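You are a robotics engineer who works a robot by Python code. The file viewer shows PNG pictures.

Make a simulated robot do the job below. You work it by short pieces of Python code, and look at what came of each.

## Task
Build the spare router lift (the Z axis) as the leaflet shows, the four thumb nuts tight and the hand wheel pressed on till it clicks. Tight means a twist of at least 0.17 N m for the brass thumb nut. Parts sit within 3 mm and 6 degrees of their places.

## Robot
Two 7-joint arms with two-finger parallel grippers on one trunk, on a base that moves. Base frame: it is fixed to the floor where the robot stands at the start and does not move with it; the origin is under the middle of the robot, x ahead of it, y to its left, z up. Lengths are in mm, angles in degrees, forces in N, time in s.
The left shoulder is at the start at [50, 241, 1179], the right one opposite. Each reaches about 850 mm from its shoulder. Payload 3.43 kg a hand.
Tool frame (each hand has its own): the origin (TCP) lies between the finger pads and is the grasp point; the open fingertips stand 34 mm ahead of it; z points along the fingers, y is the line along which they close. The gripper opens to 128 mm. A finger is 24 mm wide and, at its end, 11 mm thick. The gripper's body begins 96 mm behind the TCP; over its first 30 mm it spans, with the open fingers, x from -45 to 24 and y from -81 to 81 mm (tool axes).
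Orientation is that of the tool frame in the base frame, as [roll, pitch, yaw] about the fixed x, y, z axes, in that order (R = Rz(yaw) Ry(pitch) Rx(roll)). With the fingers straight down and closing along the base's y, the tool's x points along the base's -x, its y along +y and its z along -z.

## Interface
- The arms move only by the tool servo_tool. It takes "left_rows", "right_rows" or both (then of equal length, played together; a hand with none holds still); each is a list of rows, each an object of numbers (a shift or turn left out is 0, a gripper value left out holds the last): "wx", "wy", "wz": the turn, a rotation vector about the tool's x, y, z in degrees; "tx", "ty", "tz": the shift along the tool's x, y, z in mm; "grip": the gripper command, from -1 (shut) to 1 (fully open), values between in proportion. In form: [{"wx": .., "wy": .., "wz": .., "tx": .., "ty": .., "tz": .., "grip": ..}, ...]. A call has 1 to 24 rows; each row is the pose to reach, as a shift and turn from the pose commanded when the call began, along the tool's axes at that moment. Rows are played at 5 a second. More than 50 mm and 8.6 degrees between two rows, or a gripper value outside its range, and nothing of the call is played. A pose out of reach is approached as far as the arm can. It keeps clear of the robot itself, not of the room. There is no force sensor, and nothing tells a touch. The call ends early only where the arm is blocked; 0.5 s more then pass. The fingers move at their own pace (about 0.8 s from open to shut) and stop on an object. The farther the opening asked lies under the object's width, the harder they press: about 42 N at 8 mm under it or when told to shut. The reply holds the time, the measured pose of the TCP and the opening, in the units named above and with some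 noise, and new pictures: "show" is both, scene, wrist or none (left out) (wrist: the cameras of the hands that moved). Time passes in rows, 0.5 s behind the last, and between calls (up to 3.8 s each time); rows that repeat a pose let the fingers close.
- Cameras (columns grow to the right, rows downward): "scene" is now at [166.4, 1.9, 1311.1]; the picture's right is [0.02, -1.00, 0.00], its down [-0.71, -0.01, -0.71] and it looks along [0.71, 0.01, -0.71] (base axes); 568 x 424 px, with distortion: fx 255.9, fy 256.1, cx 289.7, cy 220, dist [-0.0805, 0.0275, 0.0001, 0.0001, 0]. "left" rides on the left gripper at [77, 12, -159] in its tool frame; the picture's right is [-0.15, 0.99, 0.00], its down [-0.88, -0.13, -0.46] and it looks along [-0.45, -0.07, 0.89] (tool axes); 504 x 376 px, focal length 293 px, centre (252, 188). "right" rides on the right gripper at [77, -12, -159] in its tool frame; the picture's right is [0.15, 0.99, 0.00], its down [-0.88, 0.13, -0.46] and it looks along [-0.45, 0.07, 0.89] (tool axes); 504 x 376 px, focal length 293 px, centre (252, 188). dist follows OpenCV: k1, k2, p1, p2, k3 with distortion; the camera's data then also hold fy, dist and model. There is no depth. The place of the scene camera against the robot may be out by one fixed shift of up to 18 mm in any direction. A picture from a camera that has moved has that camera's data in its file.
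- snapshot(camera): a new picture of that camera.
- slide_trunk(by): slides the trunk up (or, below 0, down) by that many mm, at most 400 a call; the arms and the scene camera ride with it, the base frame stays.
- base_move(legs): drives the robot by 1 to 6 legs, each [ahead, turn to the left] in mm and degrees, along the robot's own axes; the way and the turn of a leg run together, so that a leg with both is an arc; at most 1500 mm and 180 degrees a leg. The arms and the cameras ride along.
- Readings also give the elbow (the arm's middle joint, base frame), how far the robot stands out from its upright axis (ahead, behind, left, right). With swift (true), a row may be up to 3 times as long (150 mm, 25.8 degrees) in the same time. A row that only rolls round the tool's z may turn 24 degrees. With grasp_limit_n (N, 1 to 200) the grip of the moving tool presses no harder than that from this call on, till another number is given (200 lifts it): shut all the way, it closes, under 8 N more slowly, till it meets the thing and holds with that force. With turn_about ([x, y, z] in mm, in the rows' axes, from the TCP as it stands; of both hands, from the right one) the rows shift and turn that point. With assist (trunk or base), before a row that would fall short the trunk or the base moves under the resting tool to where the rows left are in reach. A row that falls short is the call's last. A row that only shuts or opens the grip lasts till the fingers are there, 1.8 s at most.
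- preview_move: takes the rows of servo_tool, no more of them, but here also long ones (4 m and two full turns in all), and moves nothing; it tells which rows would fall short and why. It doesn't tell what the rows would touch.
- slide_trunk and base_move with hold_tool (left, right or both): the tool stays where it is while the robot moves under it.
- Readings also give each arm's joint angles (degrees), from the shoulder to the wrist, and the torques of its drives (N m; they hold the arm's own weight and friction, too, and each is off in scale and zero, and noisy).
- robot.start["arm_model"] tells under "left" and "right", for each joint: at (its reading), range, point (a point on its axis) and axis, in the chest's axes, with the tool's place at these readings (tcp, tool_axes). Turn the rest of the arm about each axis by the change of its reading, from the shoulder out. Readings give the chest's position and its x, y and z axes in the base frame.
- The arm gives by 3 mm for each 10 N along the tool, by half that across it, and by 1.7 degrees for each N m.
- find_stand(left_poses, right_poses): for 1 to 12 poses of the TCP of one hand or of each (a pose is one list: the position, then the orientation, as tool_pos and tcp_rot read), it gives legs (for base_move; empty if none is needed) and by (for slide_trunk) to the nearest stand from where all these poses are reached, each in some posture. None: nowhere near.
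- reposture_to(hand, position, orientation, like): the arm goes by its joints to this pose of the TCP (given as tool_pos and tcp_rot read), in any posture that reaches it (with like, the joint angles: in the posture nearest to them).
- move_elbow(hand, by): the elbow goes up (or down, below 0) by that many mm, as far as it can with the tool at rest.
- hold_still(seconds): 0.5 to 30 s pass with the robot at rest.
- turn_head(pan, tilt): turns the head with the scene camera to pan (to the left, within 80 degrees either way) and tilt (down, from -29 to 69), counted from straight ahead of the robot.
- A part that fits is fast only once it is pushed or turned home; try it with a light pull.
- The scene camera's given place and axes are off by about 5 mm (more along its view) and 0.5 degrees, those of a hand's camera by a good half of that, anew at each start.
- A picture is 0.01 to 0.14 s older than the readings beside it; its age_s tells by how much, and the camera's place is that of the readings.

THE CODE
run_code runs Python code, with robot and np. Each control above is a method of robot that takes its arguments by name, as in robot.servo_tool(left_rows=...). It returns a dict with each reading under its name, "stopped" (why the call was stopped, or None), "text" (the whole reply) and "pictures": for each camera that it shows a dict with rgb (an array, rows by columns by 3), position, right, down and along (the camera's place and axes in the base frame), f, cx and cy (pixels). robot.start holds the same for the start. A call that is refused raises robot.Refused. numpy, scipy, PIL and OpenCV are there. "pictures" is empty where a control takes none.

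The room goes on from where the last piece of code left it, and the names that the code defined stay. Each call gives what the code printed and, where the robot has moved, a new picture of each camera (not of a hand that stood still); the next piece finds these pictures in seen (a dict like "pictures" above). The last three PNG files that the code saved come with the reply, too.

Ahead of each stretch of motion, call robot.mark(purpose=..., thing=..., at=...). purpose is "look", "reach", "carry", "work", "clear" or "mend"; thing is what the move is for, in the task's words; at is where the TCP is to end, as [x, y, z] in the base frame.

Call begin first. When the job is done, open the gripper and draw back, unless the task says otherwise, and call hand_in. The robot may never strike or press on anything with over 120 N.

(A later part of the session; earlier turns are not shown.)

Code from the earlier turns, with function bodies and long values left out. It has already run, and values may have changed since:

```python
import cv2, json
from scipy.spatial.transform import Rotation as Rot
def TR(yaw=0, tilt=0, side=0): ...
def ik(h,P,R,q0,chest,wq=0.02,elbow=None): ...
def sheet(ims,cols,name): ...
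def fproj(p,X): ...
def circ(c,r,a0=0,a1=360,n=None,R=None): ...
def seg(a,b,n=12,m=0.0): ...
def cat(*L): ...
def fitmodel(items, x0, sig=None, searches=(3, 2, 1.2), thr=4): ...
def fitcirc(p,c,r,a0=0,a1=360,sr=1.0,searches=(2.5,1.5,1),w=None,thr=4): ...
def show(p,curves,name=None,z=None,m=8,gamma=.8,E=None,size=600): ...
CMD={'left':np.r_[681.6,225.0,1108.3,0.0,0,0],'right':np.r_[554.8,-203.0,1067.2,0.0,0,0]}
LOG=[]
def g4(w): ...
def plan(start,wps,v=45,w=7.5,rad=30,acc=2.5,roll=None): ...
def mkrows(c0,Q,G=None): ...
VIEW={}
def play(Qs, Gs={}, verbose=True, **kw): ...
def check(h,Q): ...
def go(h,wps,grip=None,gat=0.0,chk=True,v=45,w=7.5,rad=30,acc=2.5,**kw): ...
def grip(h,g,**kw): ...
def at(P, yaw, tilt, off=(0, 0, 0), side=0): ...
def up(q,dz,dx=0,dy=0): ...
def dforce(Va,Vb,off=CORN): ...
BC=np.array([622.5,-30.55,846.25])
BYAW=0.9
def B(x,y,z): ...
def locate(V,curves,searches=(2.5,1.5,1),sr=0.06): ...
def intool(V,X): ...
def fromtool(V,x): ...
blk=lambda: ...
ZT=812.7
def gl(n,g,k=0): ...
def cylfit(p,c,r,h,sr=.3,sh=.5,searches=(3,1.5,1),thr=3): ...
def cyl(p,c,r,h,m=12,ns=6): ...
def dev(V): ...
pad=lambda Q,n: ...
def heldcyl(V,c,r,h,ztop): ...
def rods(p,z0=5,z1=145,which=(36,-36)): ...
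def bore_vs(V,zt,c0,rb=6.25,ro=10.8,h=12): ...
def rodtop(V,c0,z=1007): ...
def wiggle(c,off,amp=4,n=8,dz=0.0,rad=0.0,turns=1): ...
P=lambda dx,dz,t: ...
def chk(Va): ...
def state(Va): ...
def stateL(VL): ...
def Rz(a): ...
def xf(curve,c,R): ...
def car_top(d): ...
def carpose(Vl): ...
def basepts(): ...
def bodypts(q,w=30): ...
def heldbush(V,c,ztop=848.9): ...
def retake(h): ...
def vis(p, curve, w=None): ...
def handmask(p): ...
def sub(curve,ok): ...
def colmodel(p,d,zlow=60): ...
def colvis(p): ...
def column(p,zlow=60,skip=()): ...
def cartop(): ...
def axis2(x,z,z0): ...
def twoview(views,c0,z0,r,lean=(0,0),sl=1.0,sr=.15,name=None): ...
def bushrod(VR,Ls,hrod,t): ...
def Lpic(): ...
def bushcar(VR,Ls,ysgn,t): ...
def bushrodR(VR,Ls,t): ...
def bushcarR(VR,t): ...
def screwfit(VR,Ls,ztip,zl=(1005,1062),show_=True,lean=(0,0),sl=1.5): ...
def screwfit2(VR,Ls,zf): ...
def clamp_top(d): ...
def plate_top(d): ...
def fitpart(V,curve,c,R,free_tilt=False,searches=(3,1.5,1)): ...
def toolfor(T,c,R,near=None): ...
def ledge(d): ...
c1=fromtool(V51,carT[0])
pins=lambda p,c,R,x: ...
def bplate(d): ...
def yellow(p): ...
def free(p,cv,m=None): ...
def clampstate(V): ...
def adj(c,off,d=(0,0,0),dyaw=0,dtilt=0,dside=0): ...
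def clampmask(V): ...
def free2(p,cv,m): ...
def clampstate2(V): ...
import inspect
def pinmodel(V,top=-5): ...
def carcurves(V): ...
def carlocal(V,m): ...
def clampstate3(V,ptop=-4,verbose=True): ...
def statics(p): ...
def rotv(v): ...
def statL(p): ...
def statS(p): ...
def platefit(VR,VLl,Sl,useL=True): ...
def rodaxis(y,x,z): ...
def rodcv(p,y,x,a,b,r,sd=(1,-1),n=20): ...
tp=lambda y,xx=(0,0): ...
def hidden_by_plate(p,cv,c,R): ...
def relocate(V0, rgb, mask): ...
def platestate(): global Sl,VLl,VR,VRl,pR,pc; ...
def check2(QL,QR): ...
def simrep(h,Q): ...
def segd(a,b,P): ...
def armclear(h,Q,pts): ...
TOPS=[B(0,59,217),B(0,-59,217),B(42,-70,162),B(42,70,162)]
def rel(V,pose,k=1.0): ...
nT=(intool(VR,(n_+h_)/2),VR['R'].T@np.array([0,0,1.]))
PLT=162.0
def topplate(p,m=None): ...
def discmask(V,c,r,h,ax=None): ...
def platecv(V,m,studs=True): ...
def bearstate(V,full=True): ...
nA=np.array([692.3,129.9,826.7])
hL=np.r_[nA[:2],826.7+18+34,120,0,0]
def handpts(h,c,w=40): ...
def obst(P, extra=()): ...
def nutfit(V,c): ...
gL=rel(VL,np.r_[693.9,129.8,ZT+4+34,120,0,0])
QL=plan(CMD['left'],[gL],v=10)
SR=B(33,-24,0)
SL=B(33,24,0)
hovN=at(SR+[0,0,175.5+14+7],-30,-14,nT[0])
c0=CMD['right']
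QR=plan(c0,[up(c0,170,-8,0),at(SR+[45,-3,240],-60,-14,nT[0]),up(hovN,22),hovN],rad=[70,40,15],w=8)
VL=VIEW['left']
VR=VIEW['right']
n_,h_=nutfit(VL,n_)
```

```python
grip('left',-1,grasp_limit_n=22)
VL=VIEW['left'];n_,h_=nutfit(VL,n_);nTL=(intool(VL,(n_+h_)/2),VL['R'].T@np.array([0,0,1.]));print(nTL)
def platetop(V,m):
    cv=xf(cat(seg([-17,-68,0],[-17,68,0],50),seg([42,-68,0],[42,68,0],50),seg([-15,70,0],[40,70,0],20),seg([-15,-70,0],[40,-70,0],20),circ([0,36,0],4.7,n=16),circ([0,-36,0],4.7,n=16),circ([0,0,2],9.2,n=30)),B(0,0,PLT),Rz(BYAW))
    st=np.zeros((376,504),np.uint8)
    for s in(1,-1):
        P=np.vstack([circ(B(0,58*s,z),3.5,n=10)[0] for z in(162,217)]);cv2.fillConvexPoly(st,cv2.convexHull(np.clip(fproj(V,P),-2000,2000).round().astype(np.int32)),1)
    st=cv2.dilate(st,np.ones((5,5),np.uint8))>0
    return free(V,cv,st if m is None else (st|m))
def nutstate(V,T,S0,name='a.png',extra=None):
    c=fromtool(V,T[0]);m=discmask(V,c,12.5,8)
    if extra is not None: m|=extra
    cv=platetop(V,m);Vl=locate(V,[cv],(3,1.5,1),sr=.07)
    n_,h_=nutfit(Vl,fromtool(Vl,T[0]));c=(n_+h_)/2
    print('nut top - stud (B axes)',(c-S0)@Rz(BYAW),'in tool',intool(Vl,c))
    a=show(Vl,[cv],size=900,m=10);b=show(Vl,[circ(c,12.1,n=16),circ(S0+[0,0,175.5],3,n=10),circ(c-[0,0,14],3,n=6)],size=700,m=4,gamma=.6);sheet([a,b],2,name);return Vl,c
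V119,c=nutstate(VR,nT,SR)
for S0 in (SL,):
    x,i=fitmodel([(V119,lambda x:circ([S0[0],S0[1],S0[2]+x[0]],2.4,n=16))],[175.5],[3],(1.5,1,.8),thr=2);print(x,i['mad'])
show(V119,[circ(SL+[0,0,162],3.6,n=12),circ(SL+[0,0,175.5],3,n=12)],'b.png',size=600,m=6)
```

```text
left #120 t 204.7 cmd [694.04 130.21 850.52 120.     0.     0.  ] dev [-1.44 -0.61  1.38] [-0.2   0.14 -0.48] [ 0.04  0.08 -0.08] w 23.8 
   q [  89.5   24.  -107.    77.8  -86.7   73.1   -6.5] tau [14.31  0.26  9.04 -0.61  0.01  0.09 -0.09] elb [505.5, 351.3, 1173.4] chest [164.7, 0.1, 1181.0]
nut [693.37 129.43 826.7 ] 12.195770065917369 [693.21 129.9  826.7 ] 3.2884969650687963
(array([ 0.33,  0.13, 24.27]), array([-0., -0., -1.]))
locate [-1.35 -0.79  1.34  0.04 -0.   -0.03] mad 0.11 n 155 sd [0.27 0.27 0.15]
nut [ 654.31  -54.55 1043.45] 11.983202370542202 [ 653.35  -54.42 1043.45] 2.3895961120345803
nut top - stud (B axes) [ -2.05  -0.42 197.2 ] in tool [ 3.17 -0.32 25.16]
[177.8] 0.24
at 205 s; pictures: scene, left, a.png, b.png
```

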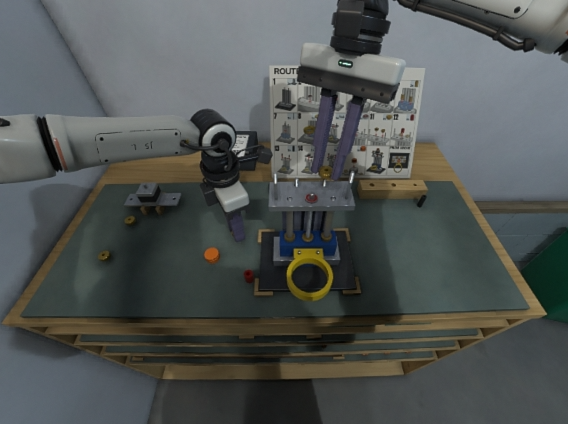

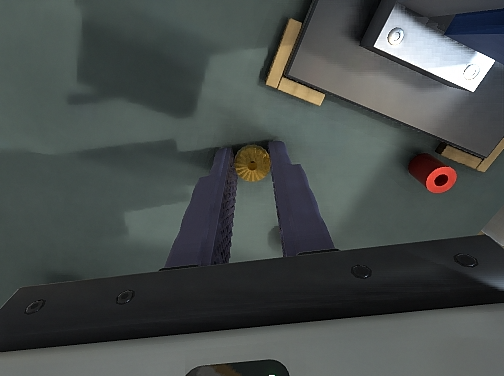

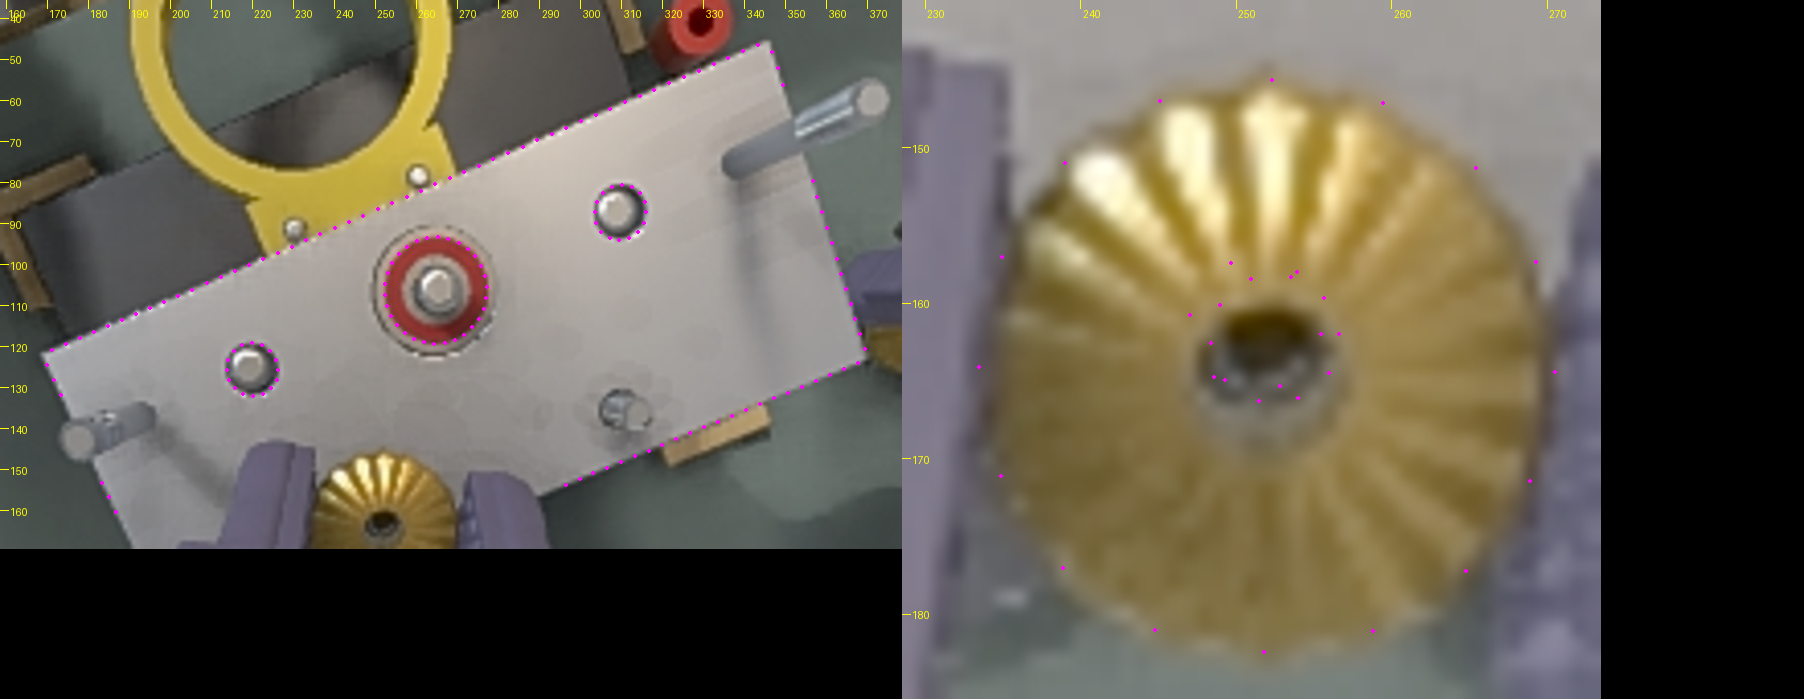

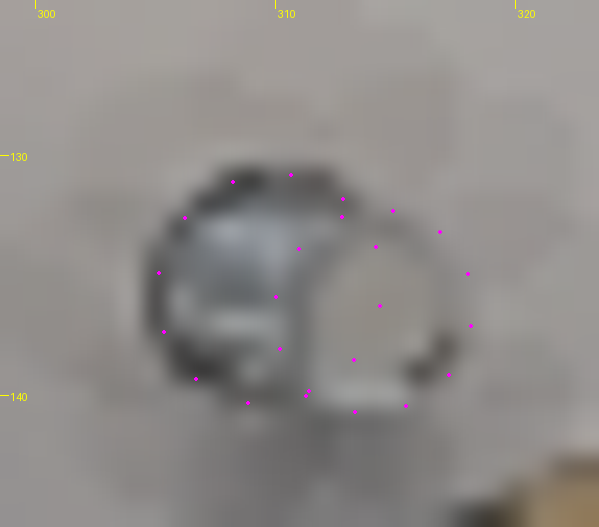

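```python
def nutstate(V,T,S0,name='a.png',extra=None,ztip=175.5,cvf=None):
    c=fromtool(V,T[0]);m=discmask(V,c,12.5,8)
    if extra is not None: m|=extra
    cv=(cvf or platetop)(V,m);Vl=locate(V,[cv],(3,1.5,1),sr=.07)
    c=fromtool(Vl,T[0]);n_,r_,_=fitcirc(Vl,c,12.1,sr=.3)
    print('nut top - stud (B axes)',(c-S0)@Rz(BYAW),'disc fit in tool',intool(Vl,n_),r_)
    a=show(Vl,[cv],size=900,m=10);b=show(Vl,[circ(c,12.1,n=16),circ(S0+[0,0,ztip],2.3,n=10)],size=700,m=4,gamma=.6);sheet([a,b],2,name);return Vl,c
nT=(np.array([2.65,-.27,25.05]),nT[1])
V119,c=nutstate(VR,nT,SR)
d=SR+[0,0,191.5]-c
go('right',up(CMD['right'],d[2],.9*d[0],.9*d[1]),v=4)
V121,c=nutstate(VIEW['right'],nT,SR)
```

```text
locate [-1.35 -0.79  1.34  0.04 -0.   -0.03] mad 0.11 n 155 sd [0.27 0.27 0.15]
nut top - stud (B axes) [ -1.57  -0.66 197.18] disc fit in tool [ 2.59 -0.49 25.03] 11.869660345931896
right #121 t 205.8 cmd [ 665.07  -57.62 1060.72  -30.    -14.      0.  ] dev [-1.37 -0.98  0.48] [-1.48  0.72  0.08] [ 0.01  0.15 -0.03] w 23.7 
   q [103.   15.2 -91.1  65.6 -65.6  99.2 -97.2] tau [14.62 -1.26  5.4  -0.88  0.31 -0.13 -0.01] elb [508.9, -302.7, 1248.4] chest [164.6, 0.0, 1181.0]
locate [-0.68 -0.44  0.92  0.05 -0.   -0.08] mad 0.12 n 155 sd [0.27 0.26 0.14]
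nut top - stud (B axes) [ -0.47  -0.   191.98] disc fit in tool [ 2.75 -0.11 25.07] 11.982039929304198
at 206 s; pictures: scene, right, a.png
```

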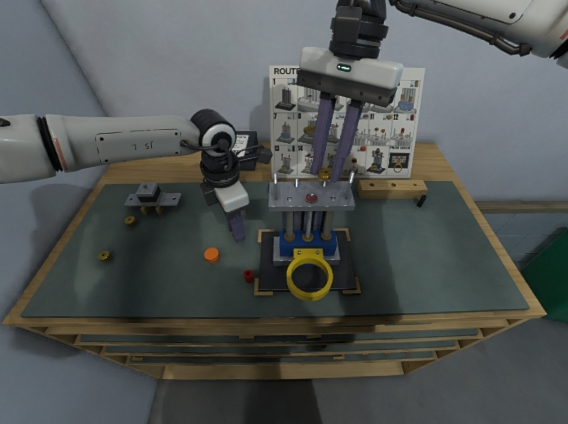

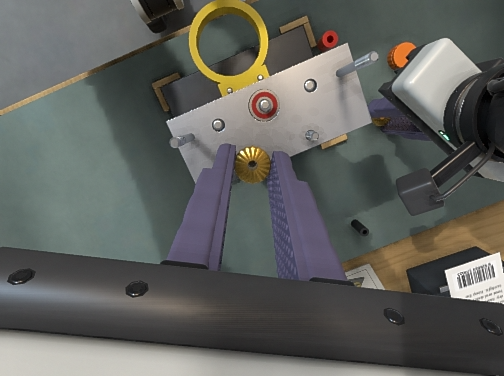

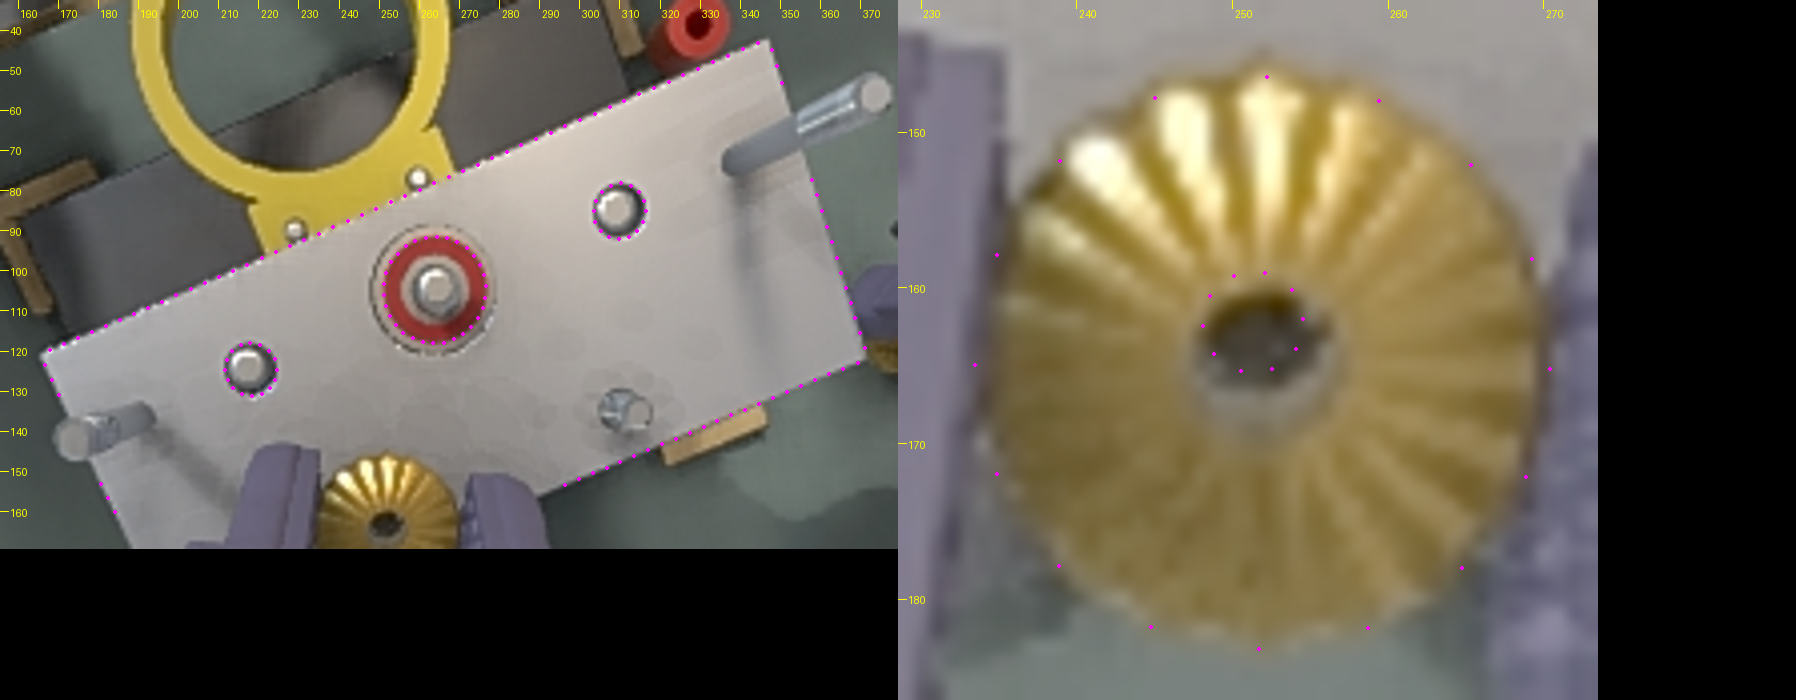

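```python
VfreeR=VIEW['right'];c_=CMD['right']
go('right',[up(c_,-1.5,.45,0),up(c_,-6.5,.45,0)],v=2.5,rad=1)
V122,c=nutstate(VIEW['right'],nT,SR);print(dforce(VfreeR,VIEW['right'],nT[0]))
```

```text
right #122 t 207.2 cmd [ 665.52  -57.62 1054.22  -30.    -14.      0.  ] dev [-1.82 -0.18  0.98] [-1.71 -0.06  1.52] [0.08 0.17 0.07] w 23.7 
   q [102.5  15.5 -91.3  66.1 -65.9  98.7 -97.2] tau [14.55 -0.4   5.44 -0.35  0.24 -0.13  0.01] elb [511.5, -304.5, 1245.2] chest [164.6, 0.1, 1181.0]
locate [-1.01 -0.46  0.56  0.04  0.   -0.1 ] mad 0.12 n 157 sd [0.26 0.25 0.13]
nut top - stud (B axes) [ -0.68  -0.01 186.09] disc fit in tool [ 2.6  -0.57 25.04] 11.925430505069134
(array([-0.12,  0.2 ,  0.13]), array([0.36]))
at 207 s; pictures: scene, right, a.png
```

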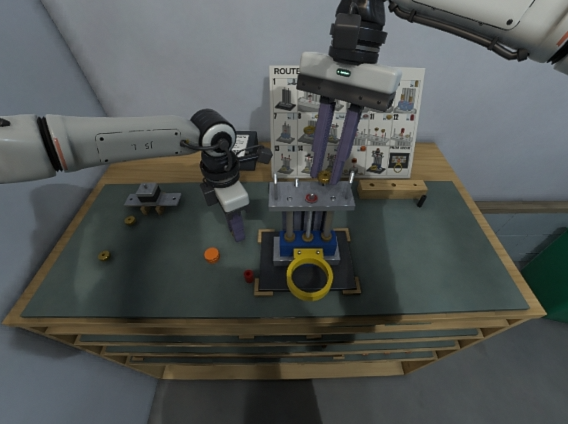

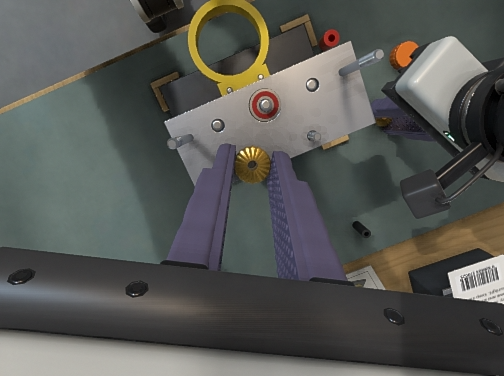

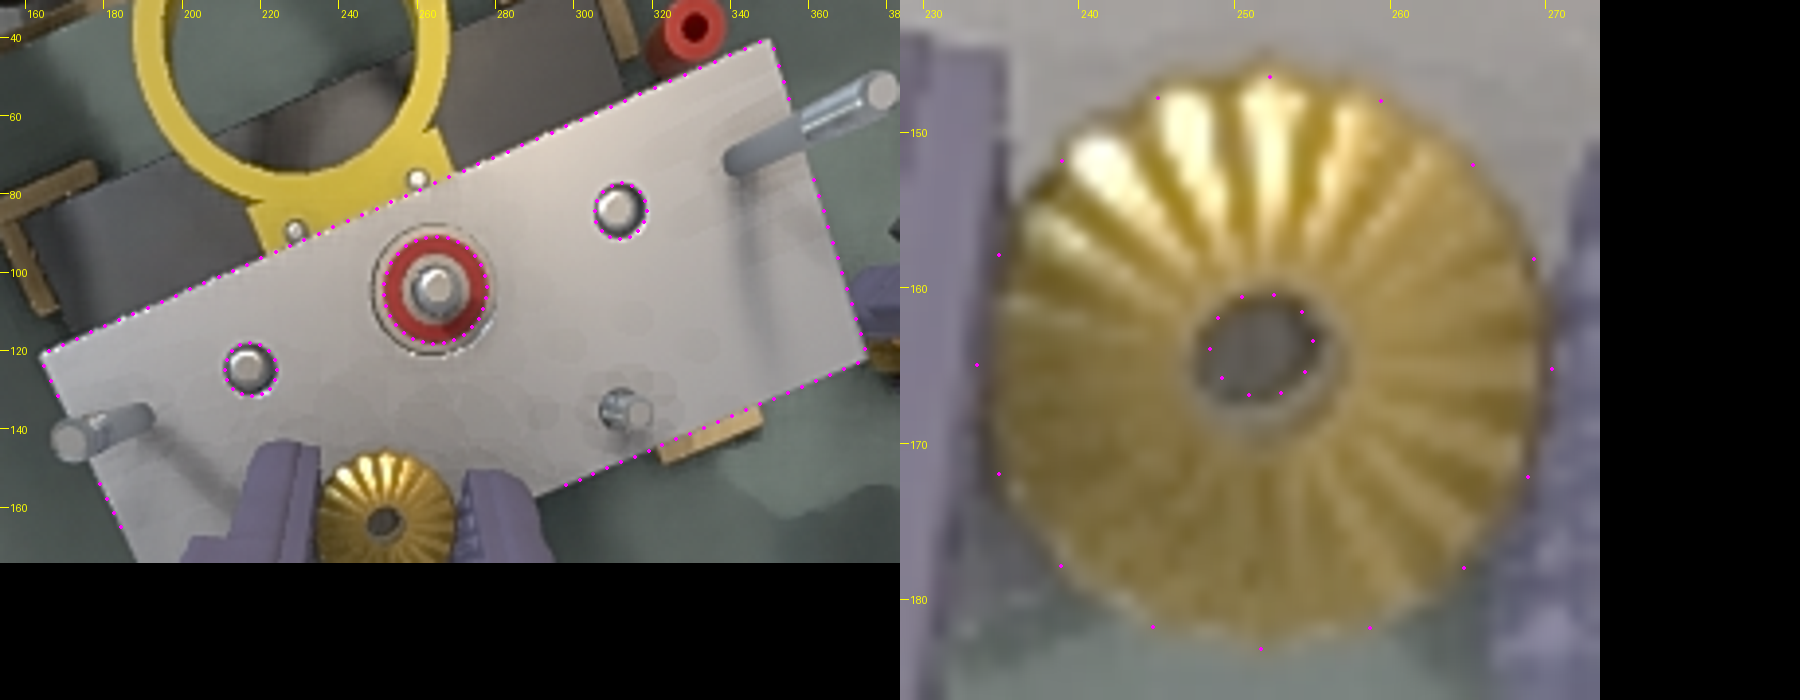

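```python
c_=CMD['right']
go('right',[up(c_,-5,.5,0)],v=2.5,rad=1)
V123,c=nutstate(VIEW['right'],nT,SR);print(dforce(VfreeR,VIEW['right'],nT[0]))
```

```text
right #123 t 208.3 cmd [ 666.02  -57.62 1049.22  -30.    -14.      0.  ] dev [-0.82 -0.38  1.98] [-2.31 -0.53  1.55] [ 0.08  0.07 -0.44] w 23.7 
   q [102.   15.2 -91.5  65.7 -66.1  98.7 -97.5] tau [14.89 -2.03  5.89 -1.29 -0.01 -1.09 -0.07] elb [512.3, -305.0, 1243.7] chest [164.3, -0.2, 1181.0]
locate [-1.51 -0.39  0.31  0.04  0.   -0.11] mad 0.12 n 158 sd [0.25 0.25 0.12]
nut top - stud (B axes) [ -0.65  -0.45 181.37] disc fit in tool [ 2.73 -0.75 25.07] 11.978936048172294
(array([-3.08, -2.31,  0.55]), array([1.17]))
at 208 s; pictures: scene, right, a.png
```

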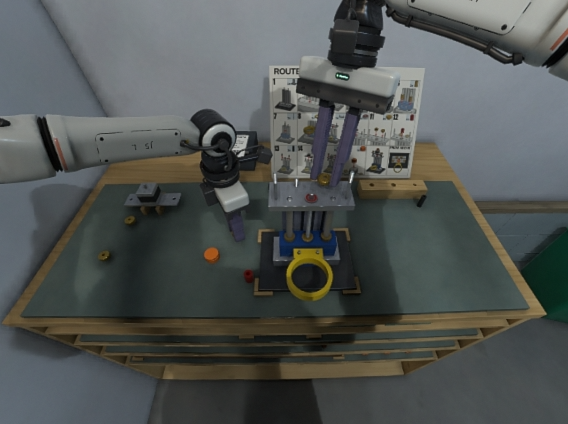

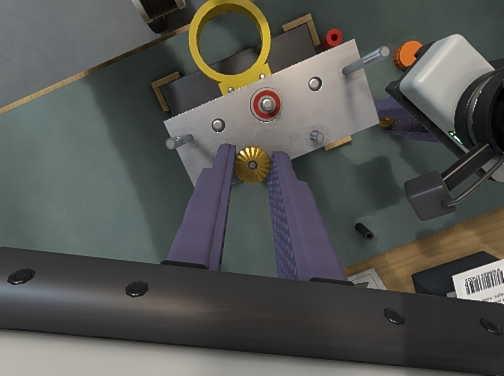

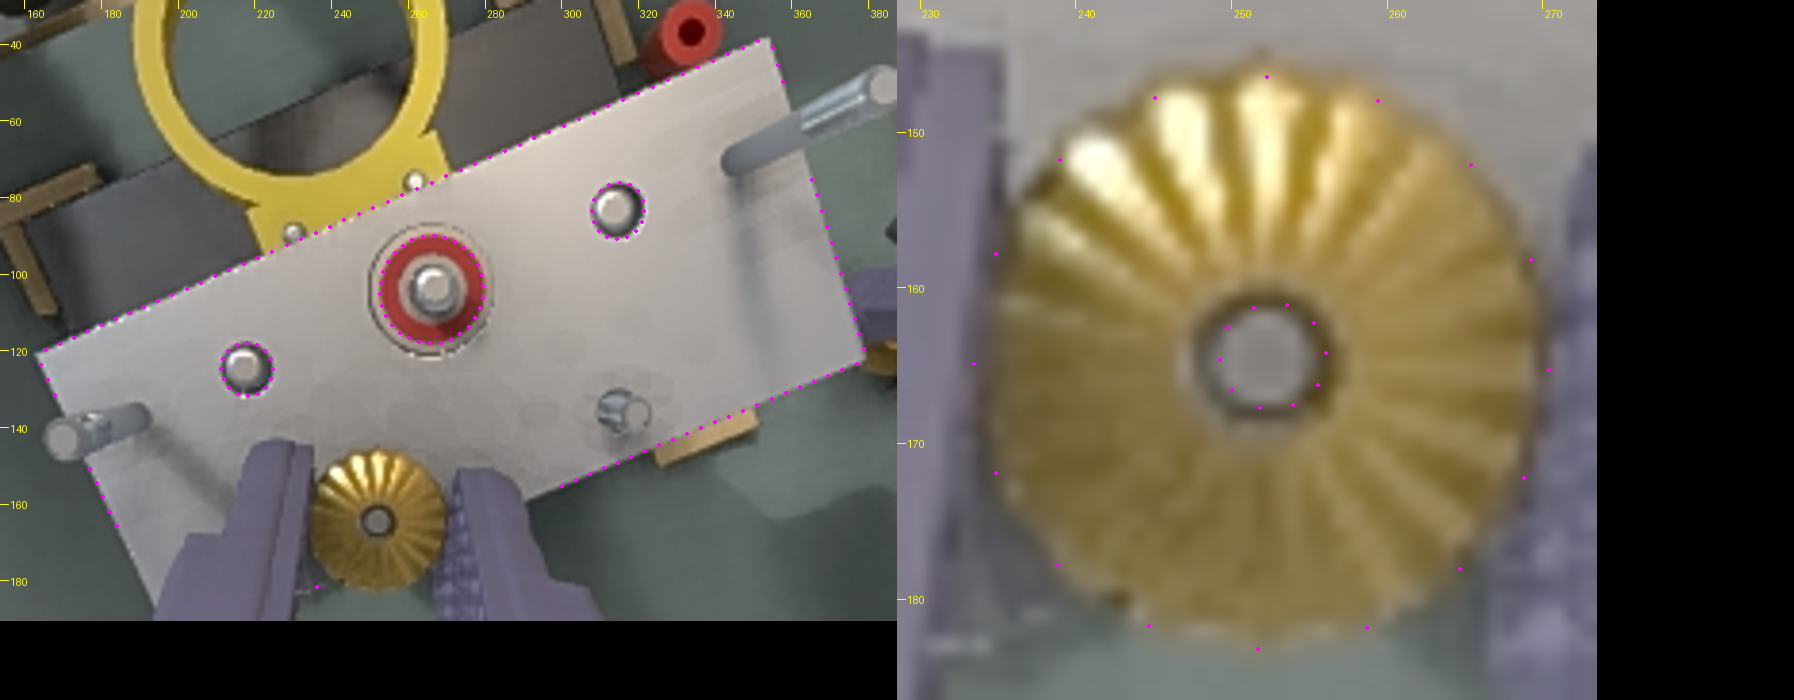

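```python
dR=V123['P']-V123['cmd'][:3];print('true-cmd',dR, V121['P']-V121['cmd'][:3], V122['P']-V122['cmd'][:3])
for y in (35,40,45,-270,-280):
    q,e,el=ik('right',SR+[0,0,204],TR(y,0,0),VIEW['right']['q']+np.r_[0,0,0,0,0,0,-(y+30)],np.array([164,0,1181.]),wq=.02);print(y,q.round(),el.round())
robot.mark(purpose='work',thing='thumb nut',at=list(SR+[0,0,204.5]))
grip('right',g4(33),grasp_limit_n=200)
V=VIEW['right'];m=discmask(V,c,12.5,8);Vl=locate(V,[platetop(V,m)],(3,1.5,1),sr=.07)
x,i=fitmodel([(Vl,lambda x:circ([x[0],x[1],x[2]],11.95,n=48))],c,[1,1,3],(1.5,1,.8));print('nut',(x-SR)@Rz(BYAW),i['mad'],i['sd'])
print('true-cmd',Vl['P']-V['cmd'][:3])
show(Vl,[circ(x,11.95,n=16),circ(SR+[0,0,175.5],2.3,n=10)],'a.png',size=700,m=4,gamma=.6)
```

```text
true-cmd [-3.1  -0.8   2.07] [-2.11 -0.49  1.2 ] [-2.79 -0.53  1.81]
35 [ 106.   17.  -94.   81.  -75.   93. -152.] [ 505. -313. 1264.]
40 [ 106.   17.  -94.   81.  -75.   93. -157.] [ 505. -313. 1264.]
45 [ 106.   17.  -94.   81.  -75.   93. -162.] [ 505. -313. 1264.]
-270 [106.  17. -94.  81. -75.  93. 153.] [ 505. -313. 1264.]
-280 [106.  17. -94.  81. -75.  93. 163.] [ 505. -313. 1264.]
right #124 t 209.1 cmd [ 666.02  -57.62 1049.22  -30.    -14.      0.  ] dev [-1.52  0.12  0.58] [-0.65  1.27  0.97] [ 0.25 -0.17 -0.03] w 32.6 
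   q [101.8  15.3 -91.5  65.7 -66.1  98.4 -97.7] tau [14.58 -0.31  6.02 -0.2   0.18 -0.06  0.01] elb [509.7, -300.1, 1243.4] chest [164.8, 0.3, 1180.9]
locate [-0.89 -0.5   0.    0.05 -0.   -0.14] mad 0.13 n 155 sd [0.25 0.24 0.13]
nut [ -0.28  -0.76 179.25] 0.19 [0.09 0.05 0.55]
true-cmd [-1.99  0.25  0.78]
at 209 s; pictures: scene, right, a.png
```

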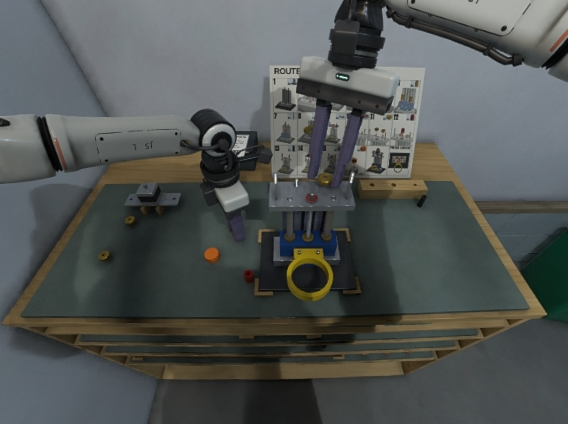

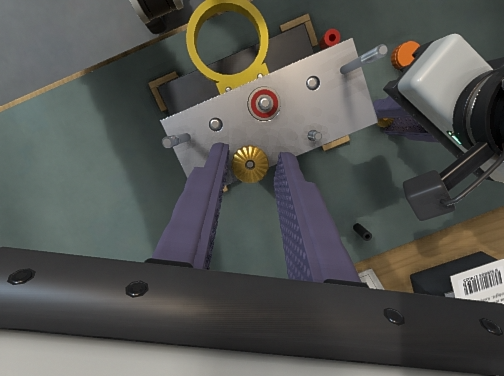

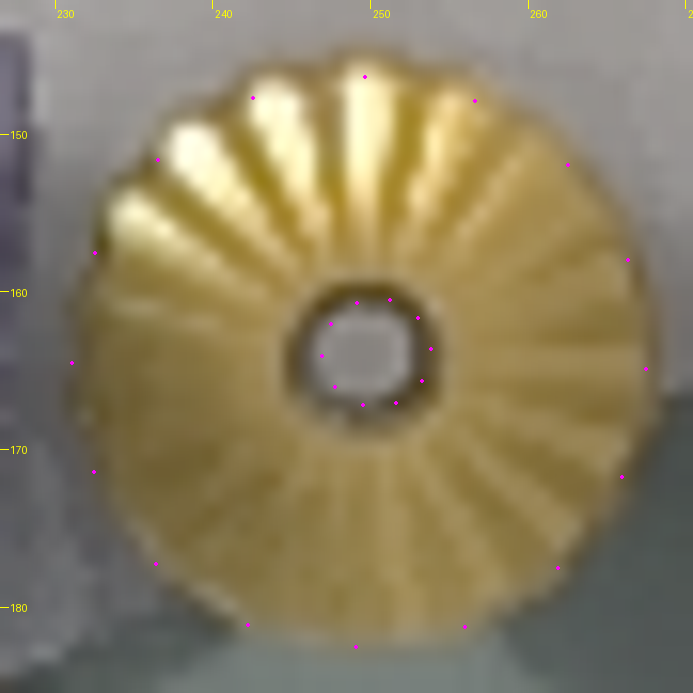

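```python
SRt=SR+Rz(BYAW)@[-.35,-.55,0]
c0=CMD['right'];X0=c0[:3]+TR(*c0[3:])@nT[0]
X1=SRt+[0,0,179.5]-np.array([-1.5,.2,.6])
n=11;s=np.linspace(0,1,n+1)[1:];s=(s+ (3*s**2-2*s**3)*.35)/1.35
Q=np.array([at(X0+(X1-X0)*t,-30+75*t,-14*(1-t),nT[0]*(1-t)+np.array([0,0,24.])*t) for t in s])
print(check('right',Q),[round(obst(handpts('right',q,33)),1) for q in Q])
play({'right':Q})
def freenut(V,S0,z0,cvf=None,extra=None,name='a.png'):
    m=discmask(V,S0+[0,0,z0],12.5,8)
    if extra is not None:m|=extra
    cv=(cvf or platetop)(V,m);Vl=locate(V,[cv],(3,1.5,1),sr=.07)
    dv=Vl['position']-S0;a0=np.degrees(np.arctan2(dv[1],dv[0]))
    cvn=lambda x:free(Vl,cat(circ([x[0],x[1],x[2]],11.9,a0+75,a0+285,n=30),circ(x,3.2,a0+80,a0+280,n=12)))
    ok=vis(Vl,cat(circ(S0+[0,0,z0],11.9,a0+75,a0+285,n=30),circ(S0+[0,0,z0],3.2,n=14)))
    f=lambda x:sub(cat(circ(x,11.9,a0+75,a0+285,n=30),circ(x,3.2,n=14)),ok)
    x,i=fitmodel([(Vl,f)],S0+[0,0,z0],[.25,.25,3],(2,1.2,.8))
    print('nut top',(x-S0)@Rz(BYAW),'mad',i['mad'],'| TCP - stud',Vl['P']-S0,'nut in tool',intool(Vl,x))
    a=show(Vl,[cv],size=900,m=10);b=show(Vl,[f(x)],size=700,m=8,gamma=.6);sheet([a,b],2,name);return Vl,x
V125,x=freenut(VIEW['right'],SRt,179.5)
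```

```text
True [np.float64(5.2), np.float64(5.4), np.float64(5.6), np.float64(6.4), np.float64(7.0), np.float64(6.2), np.float64(6.3), np.float64(6.5), np.float64(6.7), np.float64(6.8), np.float64(6.9)]
right #125 t 211.8 cmd [ 657.03  -54.78 1049.15   45.     -0.      0.  ] dev [1.37 0.68 0.75] [-0.12  1.67  0.74] [0.08 0.12 0.01] w 32.6 
   q [ 102.9   16.9  -89.    80.2  -78.6   96.6 -161.2] tau [13.62 -0.73  5.89 -1.45  0.05  0.06  0.03] elb [506.5, -311.5, 1248.0] chest [164.8, -0.7, 1178.5]
locate [-1.57 -0.51  0.62 -0.    0.   -0.09] mad 0.1 n 120 sd [0.24 0.21 0.19]
nut top [ -0.29  -0.03 180.63] mad 0.2 | TCP - stud [  0.64   0.39 204.26] nut in tool [ 1.01  0.35 23.62]
at 212 s; pictures: scene, right, a.png
```

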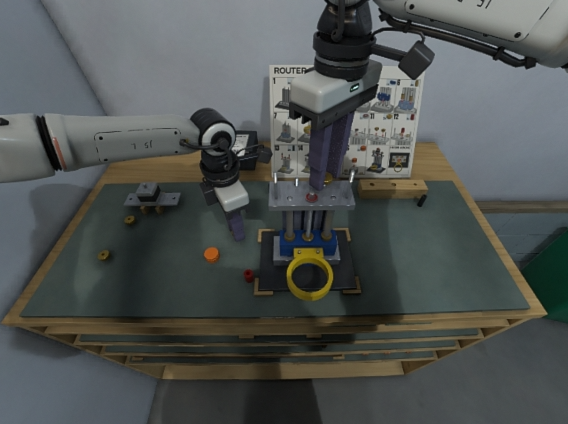

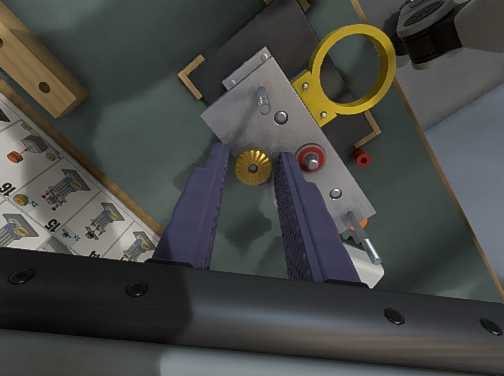

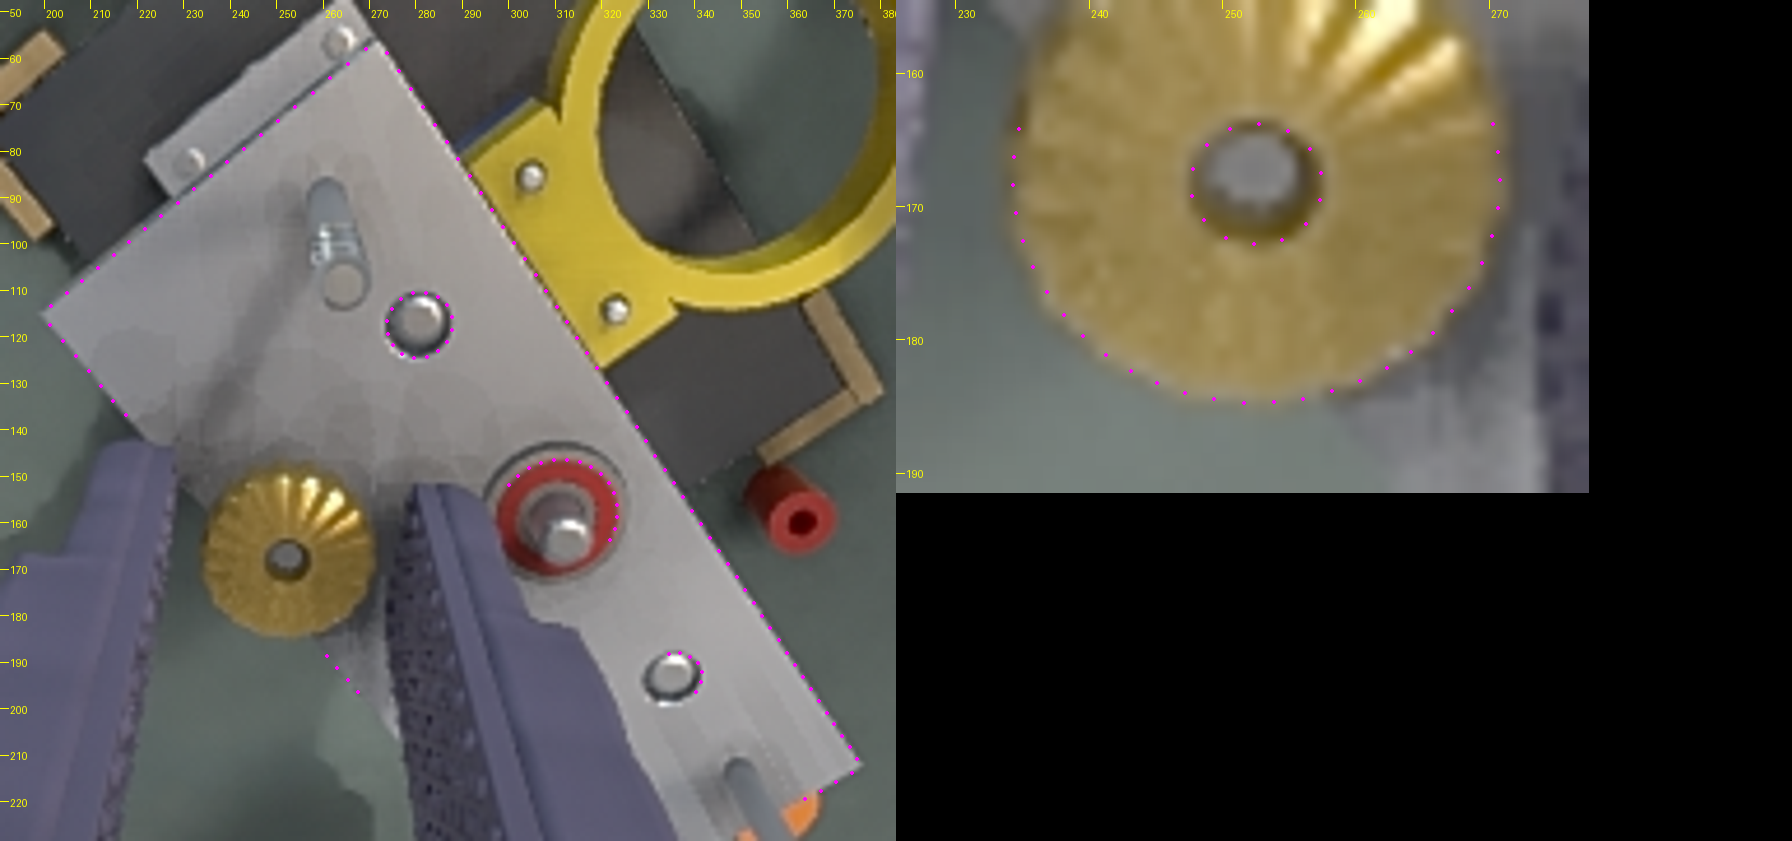

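```python
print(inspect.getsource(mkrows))
def taus(h,n=10):
    T=np.array([robot.snapshot(camera=h)[h+'_joint torques'] for i in range(n)]);return T.mean(0)
def rollpath(c,deg,dz=0.0,dxy=(0,0),w=23.5):
    A=abs(deg);n=int(np.ceil(A/w+1));ta=min(1.,n/2)
    t=np.linspace(0,n,n*20+1);vel=np.minimum(1,np.minimum(t,n-t)/ta+1e-6);s=np.r_[0,np.cumsum((vel[1:]+vel[:-1])/2)];s=s[20::20]/s[-1]
    return np.array([c+np.array([dxy[0],dxy[1],dz,deg,0,0])*k for k in s])
T0R=taus('right');print(T0R)
c0=CMD['right'];c1=up(c0,-.3,-.9,-.15)
play({'right':c1[None]},{'right':[-1]},grasp_limit_n=16)
Q=rollpath(CMD['right'],-325,-2.0);print(np.diff(Q[:,3]).round(1),check('right',Q))
```

```text
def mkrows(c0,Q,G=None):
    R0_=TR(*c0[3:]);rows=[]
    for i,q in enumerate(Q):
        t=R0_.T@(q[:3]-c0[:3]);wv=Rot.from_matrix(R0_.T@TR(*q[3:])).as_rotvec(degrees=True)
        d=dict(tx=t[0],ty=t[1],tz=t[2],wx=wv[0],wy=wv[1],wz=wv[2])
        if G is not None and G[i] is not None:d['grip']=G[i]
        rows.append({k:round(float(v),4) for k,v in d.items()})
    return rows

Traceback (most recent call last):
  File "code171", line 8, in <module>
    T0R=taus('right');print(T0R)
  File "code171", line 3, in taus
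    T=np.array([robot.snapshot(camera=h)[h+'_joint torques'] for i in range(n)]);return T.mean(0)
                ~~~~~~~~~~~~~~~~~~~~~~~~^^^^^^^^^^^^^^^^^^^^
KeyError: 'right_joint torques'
at 212 s; pictures: none, as the robot has not moved
```

```python
print(robot.snapshot(camera='right').keys(),robot.preview_move(right_rows=[{'tz':0}]).keys())
c0=CMD['right'];c1=up(c0,-.3,-.9,-.15)
play({'right':c1[None]},{'right':[-1]},grasp_limit_n=16)
Q=rollpath(CMD['right'],-325,-2.0);print(np.diff(Q[:,3]).round(1),check('right',Q))
```

```text
dict_keys(['stopped', 'text', 'taken', 'pictures']) dict_keys(['stopped', 'text', 'every row is in reach', 'pictures'])
right #126 t 212.9 cmd [ 656.13  -54.93 1048.85   45.      0.      0.  ] dev [-0.03  0.43  0.15] [-1.09  2.04  1.03] [-0.01  0.21 -0.03] w 22.5 
   q [ 102.9   17.2  -89.    80.7  -78.6   96.6 -160.9] tau [13.88 -0.97  5.95 -0.82 -0.04 -0.06 -0.09] elb [509.3, -315.3, 1247.6] chest [164.8, -0.9, 1178.5]
right hand would fall short: row 9, 10, 11, 12, 13, 14, 15 (row 9: joint 7 at its end (1 is at the shoulder); short by 0.0 mm and 150.0 degrees; another posture of the arm reaches the last pose; with assist the robot looks for a place from which the rows are in reach)
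[-23.2 -23.2 -23.2 -23.2 -23.2 -23.2 -23.2 -23.2 -23.2 -23.2 -23.2 -23.2 -23.2 -11.6] False
at 213 s; pictures: scene, right
```

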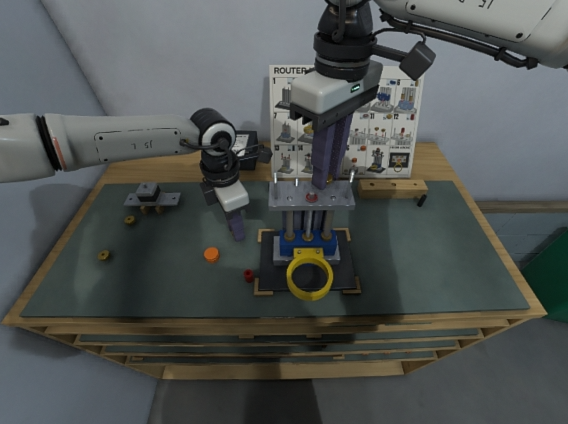

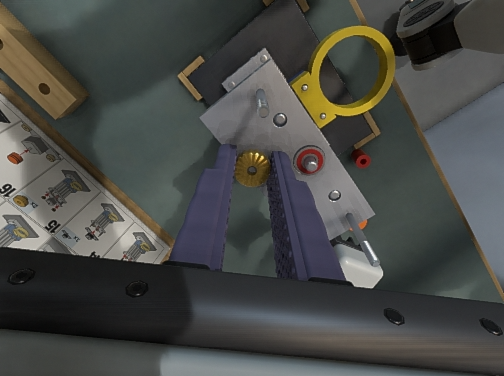

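```python
def mkrows(c0,Q,G=None):
    R0_=TR(*c0[3:]);rows=[];prev=np.zeros(3)
    for i,q in enumerate(Q):
        t=R0_.T@(q[:3]-c0[:3]);wv=Rot.from_matrix(R0_.T@TR(*q[3:])).as_rotvec(degrees=True)
        a=np.linalg.norm(wv)
        if a>1e-6:
            alt=wv*(1-360/a)
            if np.linalg.norm(alt-prev)<np.linalg.norm(wv-prev): wv=alt
        prev=wv
        d=dict(tx=t[0],ty=t[1],tz=t[2],wx=wv[0],wy=wv[1],wz=wv[2])
        if G is not None and G[i] is not None:d['grip']=G[i]
        rows.append({k:round(float(v),4) for k,v in d.items()})
    return rows
assert check('right',Q)
Vg=VIEW['right']
robot.mark(purpose='work',thing='thumb nut',at=list(Q[-1][:3]))
play({'right':Q})
print(dforce(Vg,VIEW['right'],(0,0,28)))
V127,x=freenut(VIEW['right'],SRt,179.5)
```

```text
right #127 t 216.3 cmd [ 656.13  -54.93 1046.85 -280.      0.      0.  ] dev [-0.93 -0.07  2.05] [-0.46  1.11  2.15] [-0.3   0.24 -0.24] w 21.8 
   q [ 123.5   12.1 -120.    80.8  -53.3   76.6  155.7] tau [11.59  0.11  3.77 -1.76  0.49  0.25  0.02] elb [476.5, -291.5, 1338.4] chest [164.5, -0.8, 1179.0]
(array([1.55, 0.45, 3.28]), array([4.21]))
locate [-0.4  -0.79  0.34 -0.    0.    0.01] mad 0.13 n 91 sd [0.25 0.23 0.23]
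nut top [ -0.17  -0.02 179.  ] mad 0.25 | TCP - stud [ -0.51  -0.62 203.04] nut in tool [-0.55 -0.13 24.04]
at 216 s; pictures: scene, right, a.png
```

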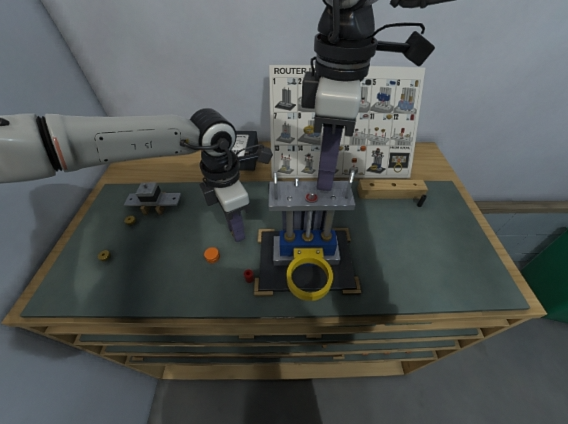

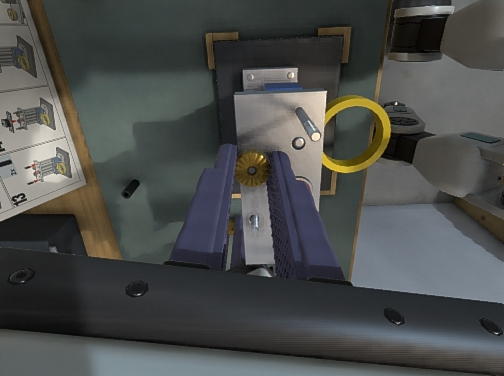

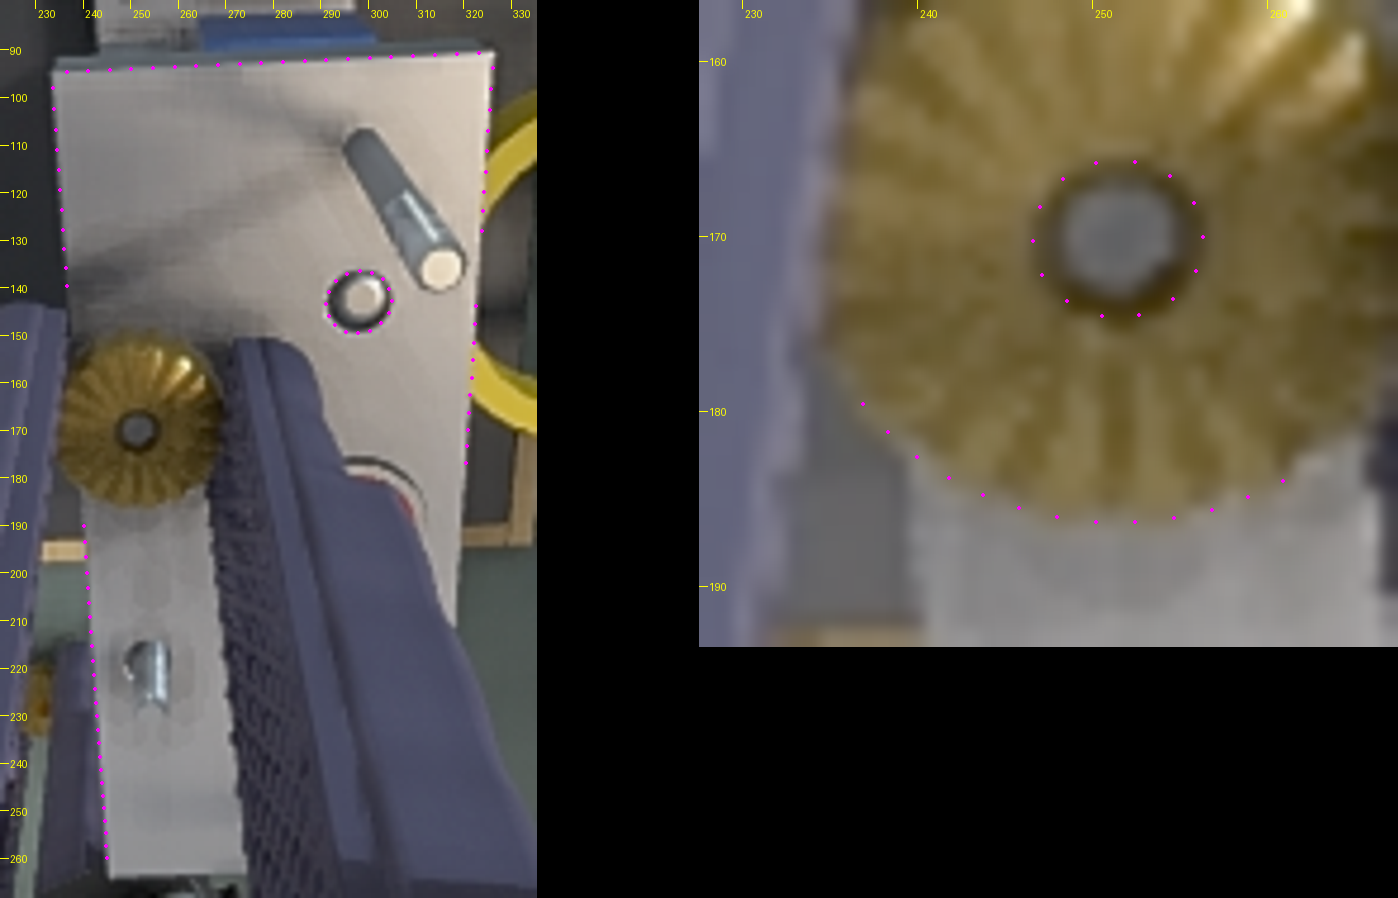

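```python
YC={'right':-0.35,'left':0.15}
def rewind(h,deg,wopen=32,dz=0.0):
    c=CMD[h];Q=np.vstack([c[None],rollpath(c,deg,dz)]);play({h:Q},{h:gl(len(Q),g4(wopen),0)},grasp_limit_n=200)
def stroke(h,xt,deg,dz,F=16,k=.7):
    # xt: nut top in the tool frame, measured
    c=CMD[h];e=np.array([xt[0],xt[1]-YC[h],0.]);dz0=np.clip(24-xt[2],-1.5,1.5)
    rows=[]
    if np.linalg.norm(e)>.5 or abs(dz0)>.8:
        c=c.copy();c[:3]+=k*(TR(*c[3:])@e);c[2]+=dz0*.7;rows=[c]
    Q=np.vstack(rows+[c[None],rollpath(c,-deg,dz)])
    play({h:Q},{h:gl(len(Q),-1,len(rows))},grasp_limit_n=F)
rewind('right',325,dz=.6)
V128,x=freenut(VIEW['right'],SRt,179);xt=intool(V128,x);Vo=VIEW['right']
stroke('right',xt,325,-1.1)
V129,x=freenut(VIEW['right'],SRt,178);print(dforce(LOG[127],VIEW['right'],(0,0,28)))
```

```text
right #128 t 220.5 cmd [ 656.13  -54.93 1047.45   45.      0.      0.  ] dev [-0.53 -0.67  1.25] [-2.08 -0.09 -1.2 ] [0.32 0.22 0.26] w 32.4 
   q [ 102.6   17.4  -88.9   80.9  -78.7   96.4 -161.2] tau [14.21 -0.25  6.44 -0.7  -0.1  -0.04 -0.07] elb [508.1, -314.3, 1246.7] chest [164.8, -0.8, 1178.1]
locate [-0.68  0.21  0.69  0.01 -0.   -0.04] mad 0.14 n 110 sd [0.24 0.21 0.21]
nut top [ -0.21  -0.08 179.89] mad 0.16 | TCP - stud [ -1.34  -0.51 201.93] nut in tool [-1.   -0.61 22.04]
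right #129 t 225.1 cmd [ 656.76  -54.56 1047.4  -280.      0.      0.  ] dev [-1.16 -0.14  0.  ] [-0.27  0.04  1.05] [-0.34  0.13 -0.2 ] w 22.2 
   q [ 123.8   11.8 -120.2   80.7  -52.9   76.6  155.6] tau [13.44 -0.8   4.87 -2.11  0.52  0.29  0.04] elb [476.5, -287.7, 1342.2] chest [164.6, -1.0, 1178.8]
locate [-0.95 -0.01  0.71  0.01  0.   -0.03] mad 0.13 n 91 sd [0.25 0.23 0.23]
nut top [  0.01   0.01 178.3 ] mad 0.26 | TCP - stud [ -0.41  -0.02 202.39] nut in tool [-0.04 -0.33 24.1 ]
(array([ 0.33, -0.12, -3.65]), array([-3.54]))
at 225 s; pictures: scene, a.png
```

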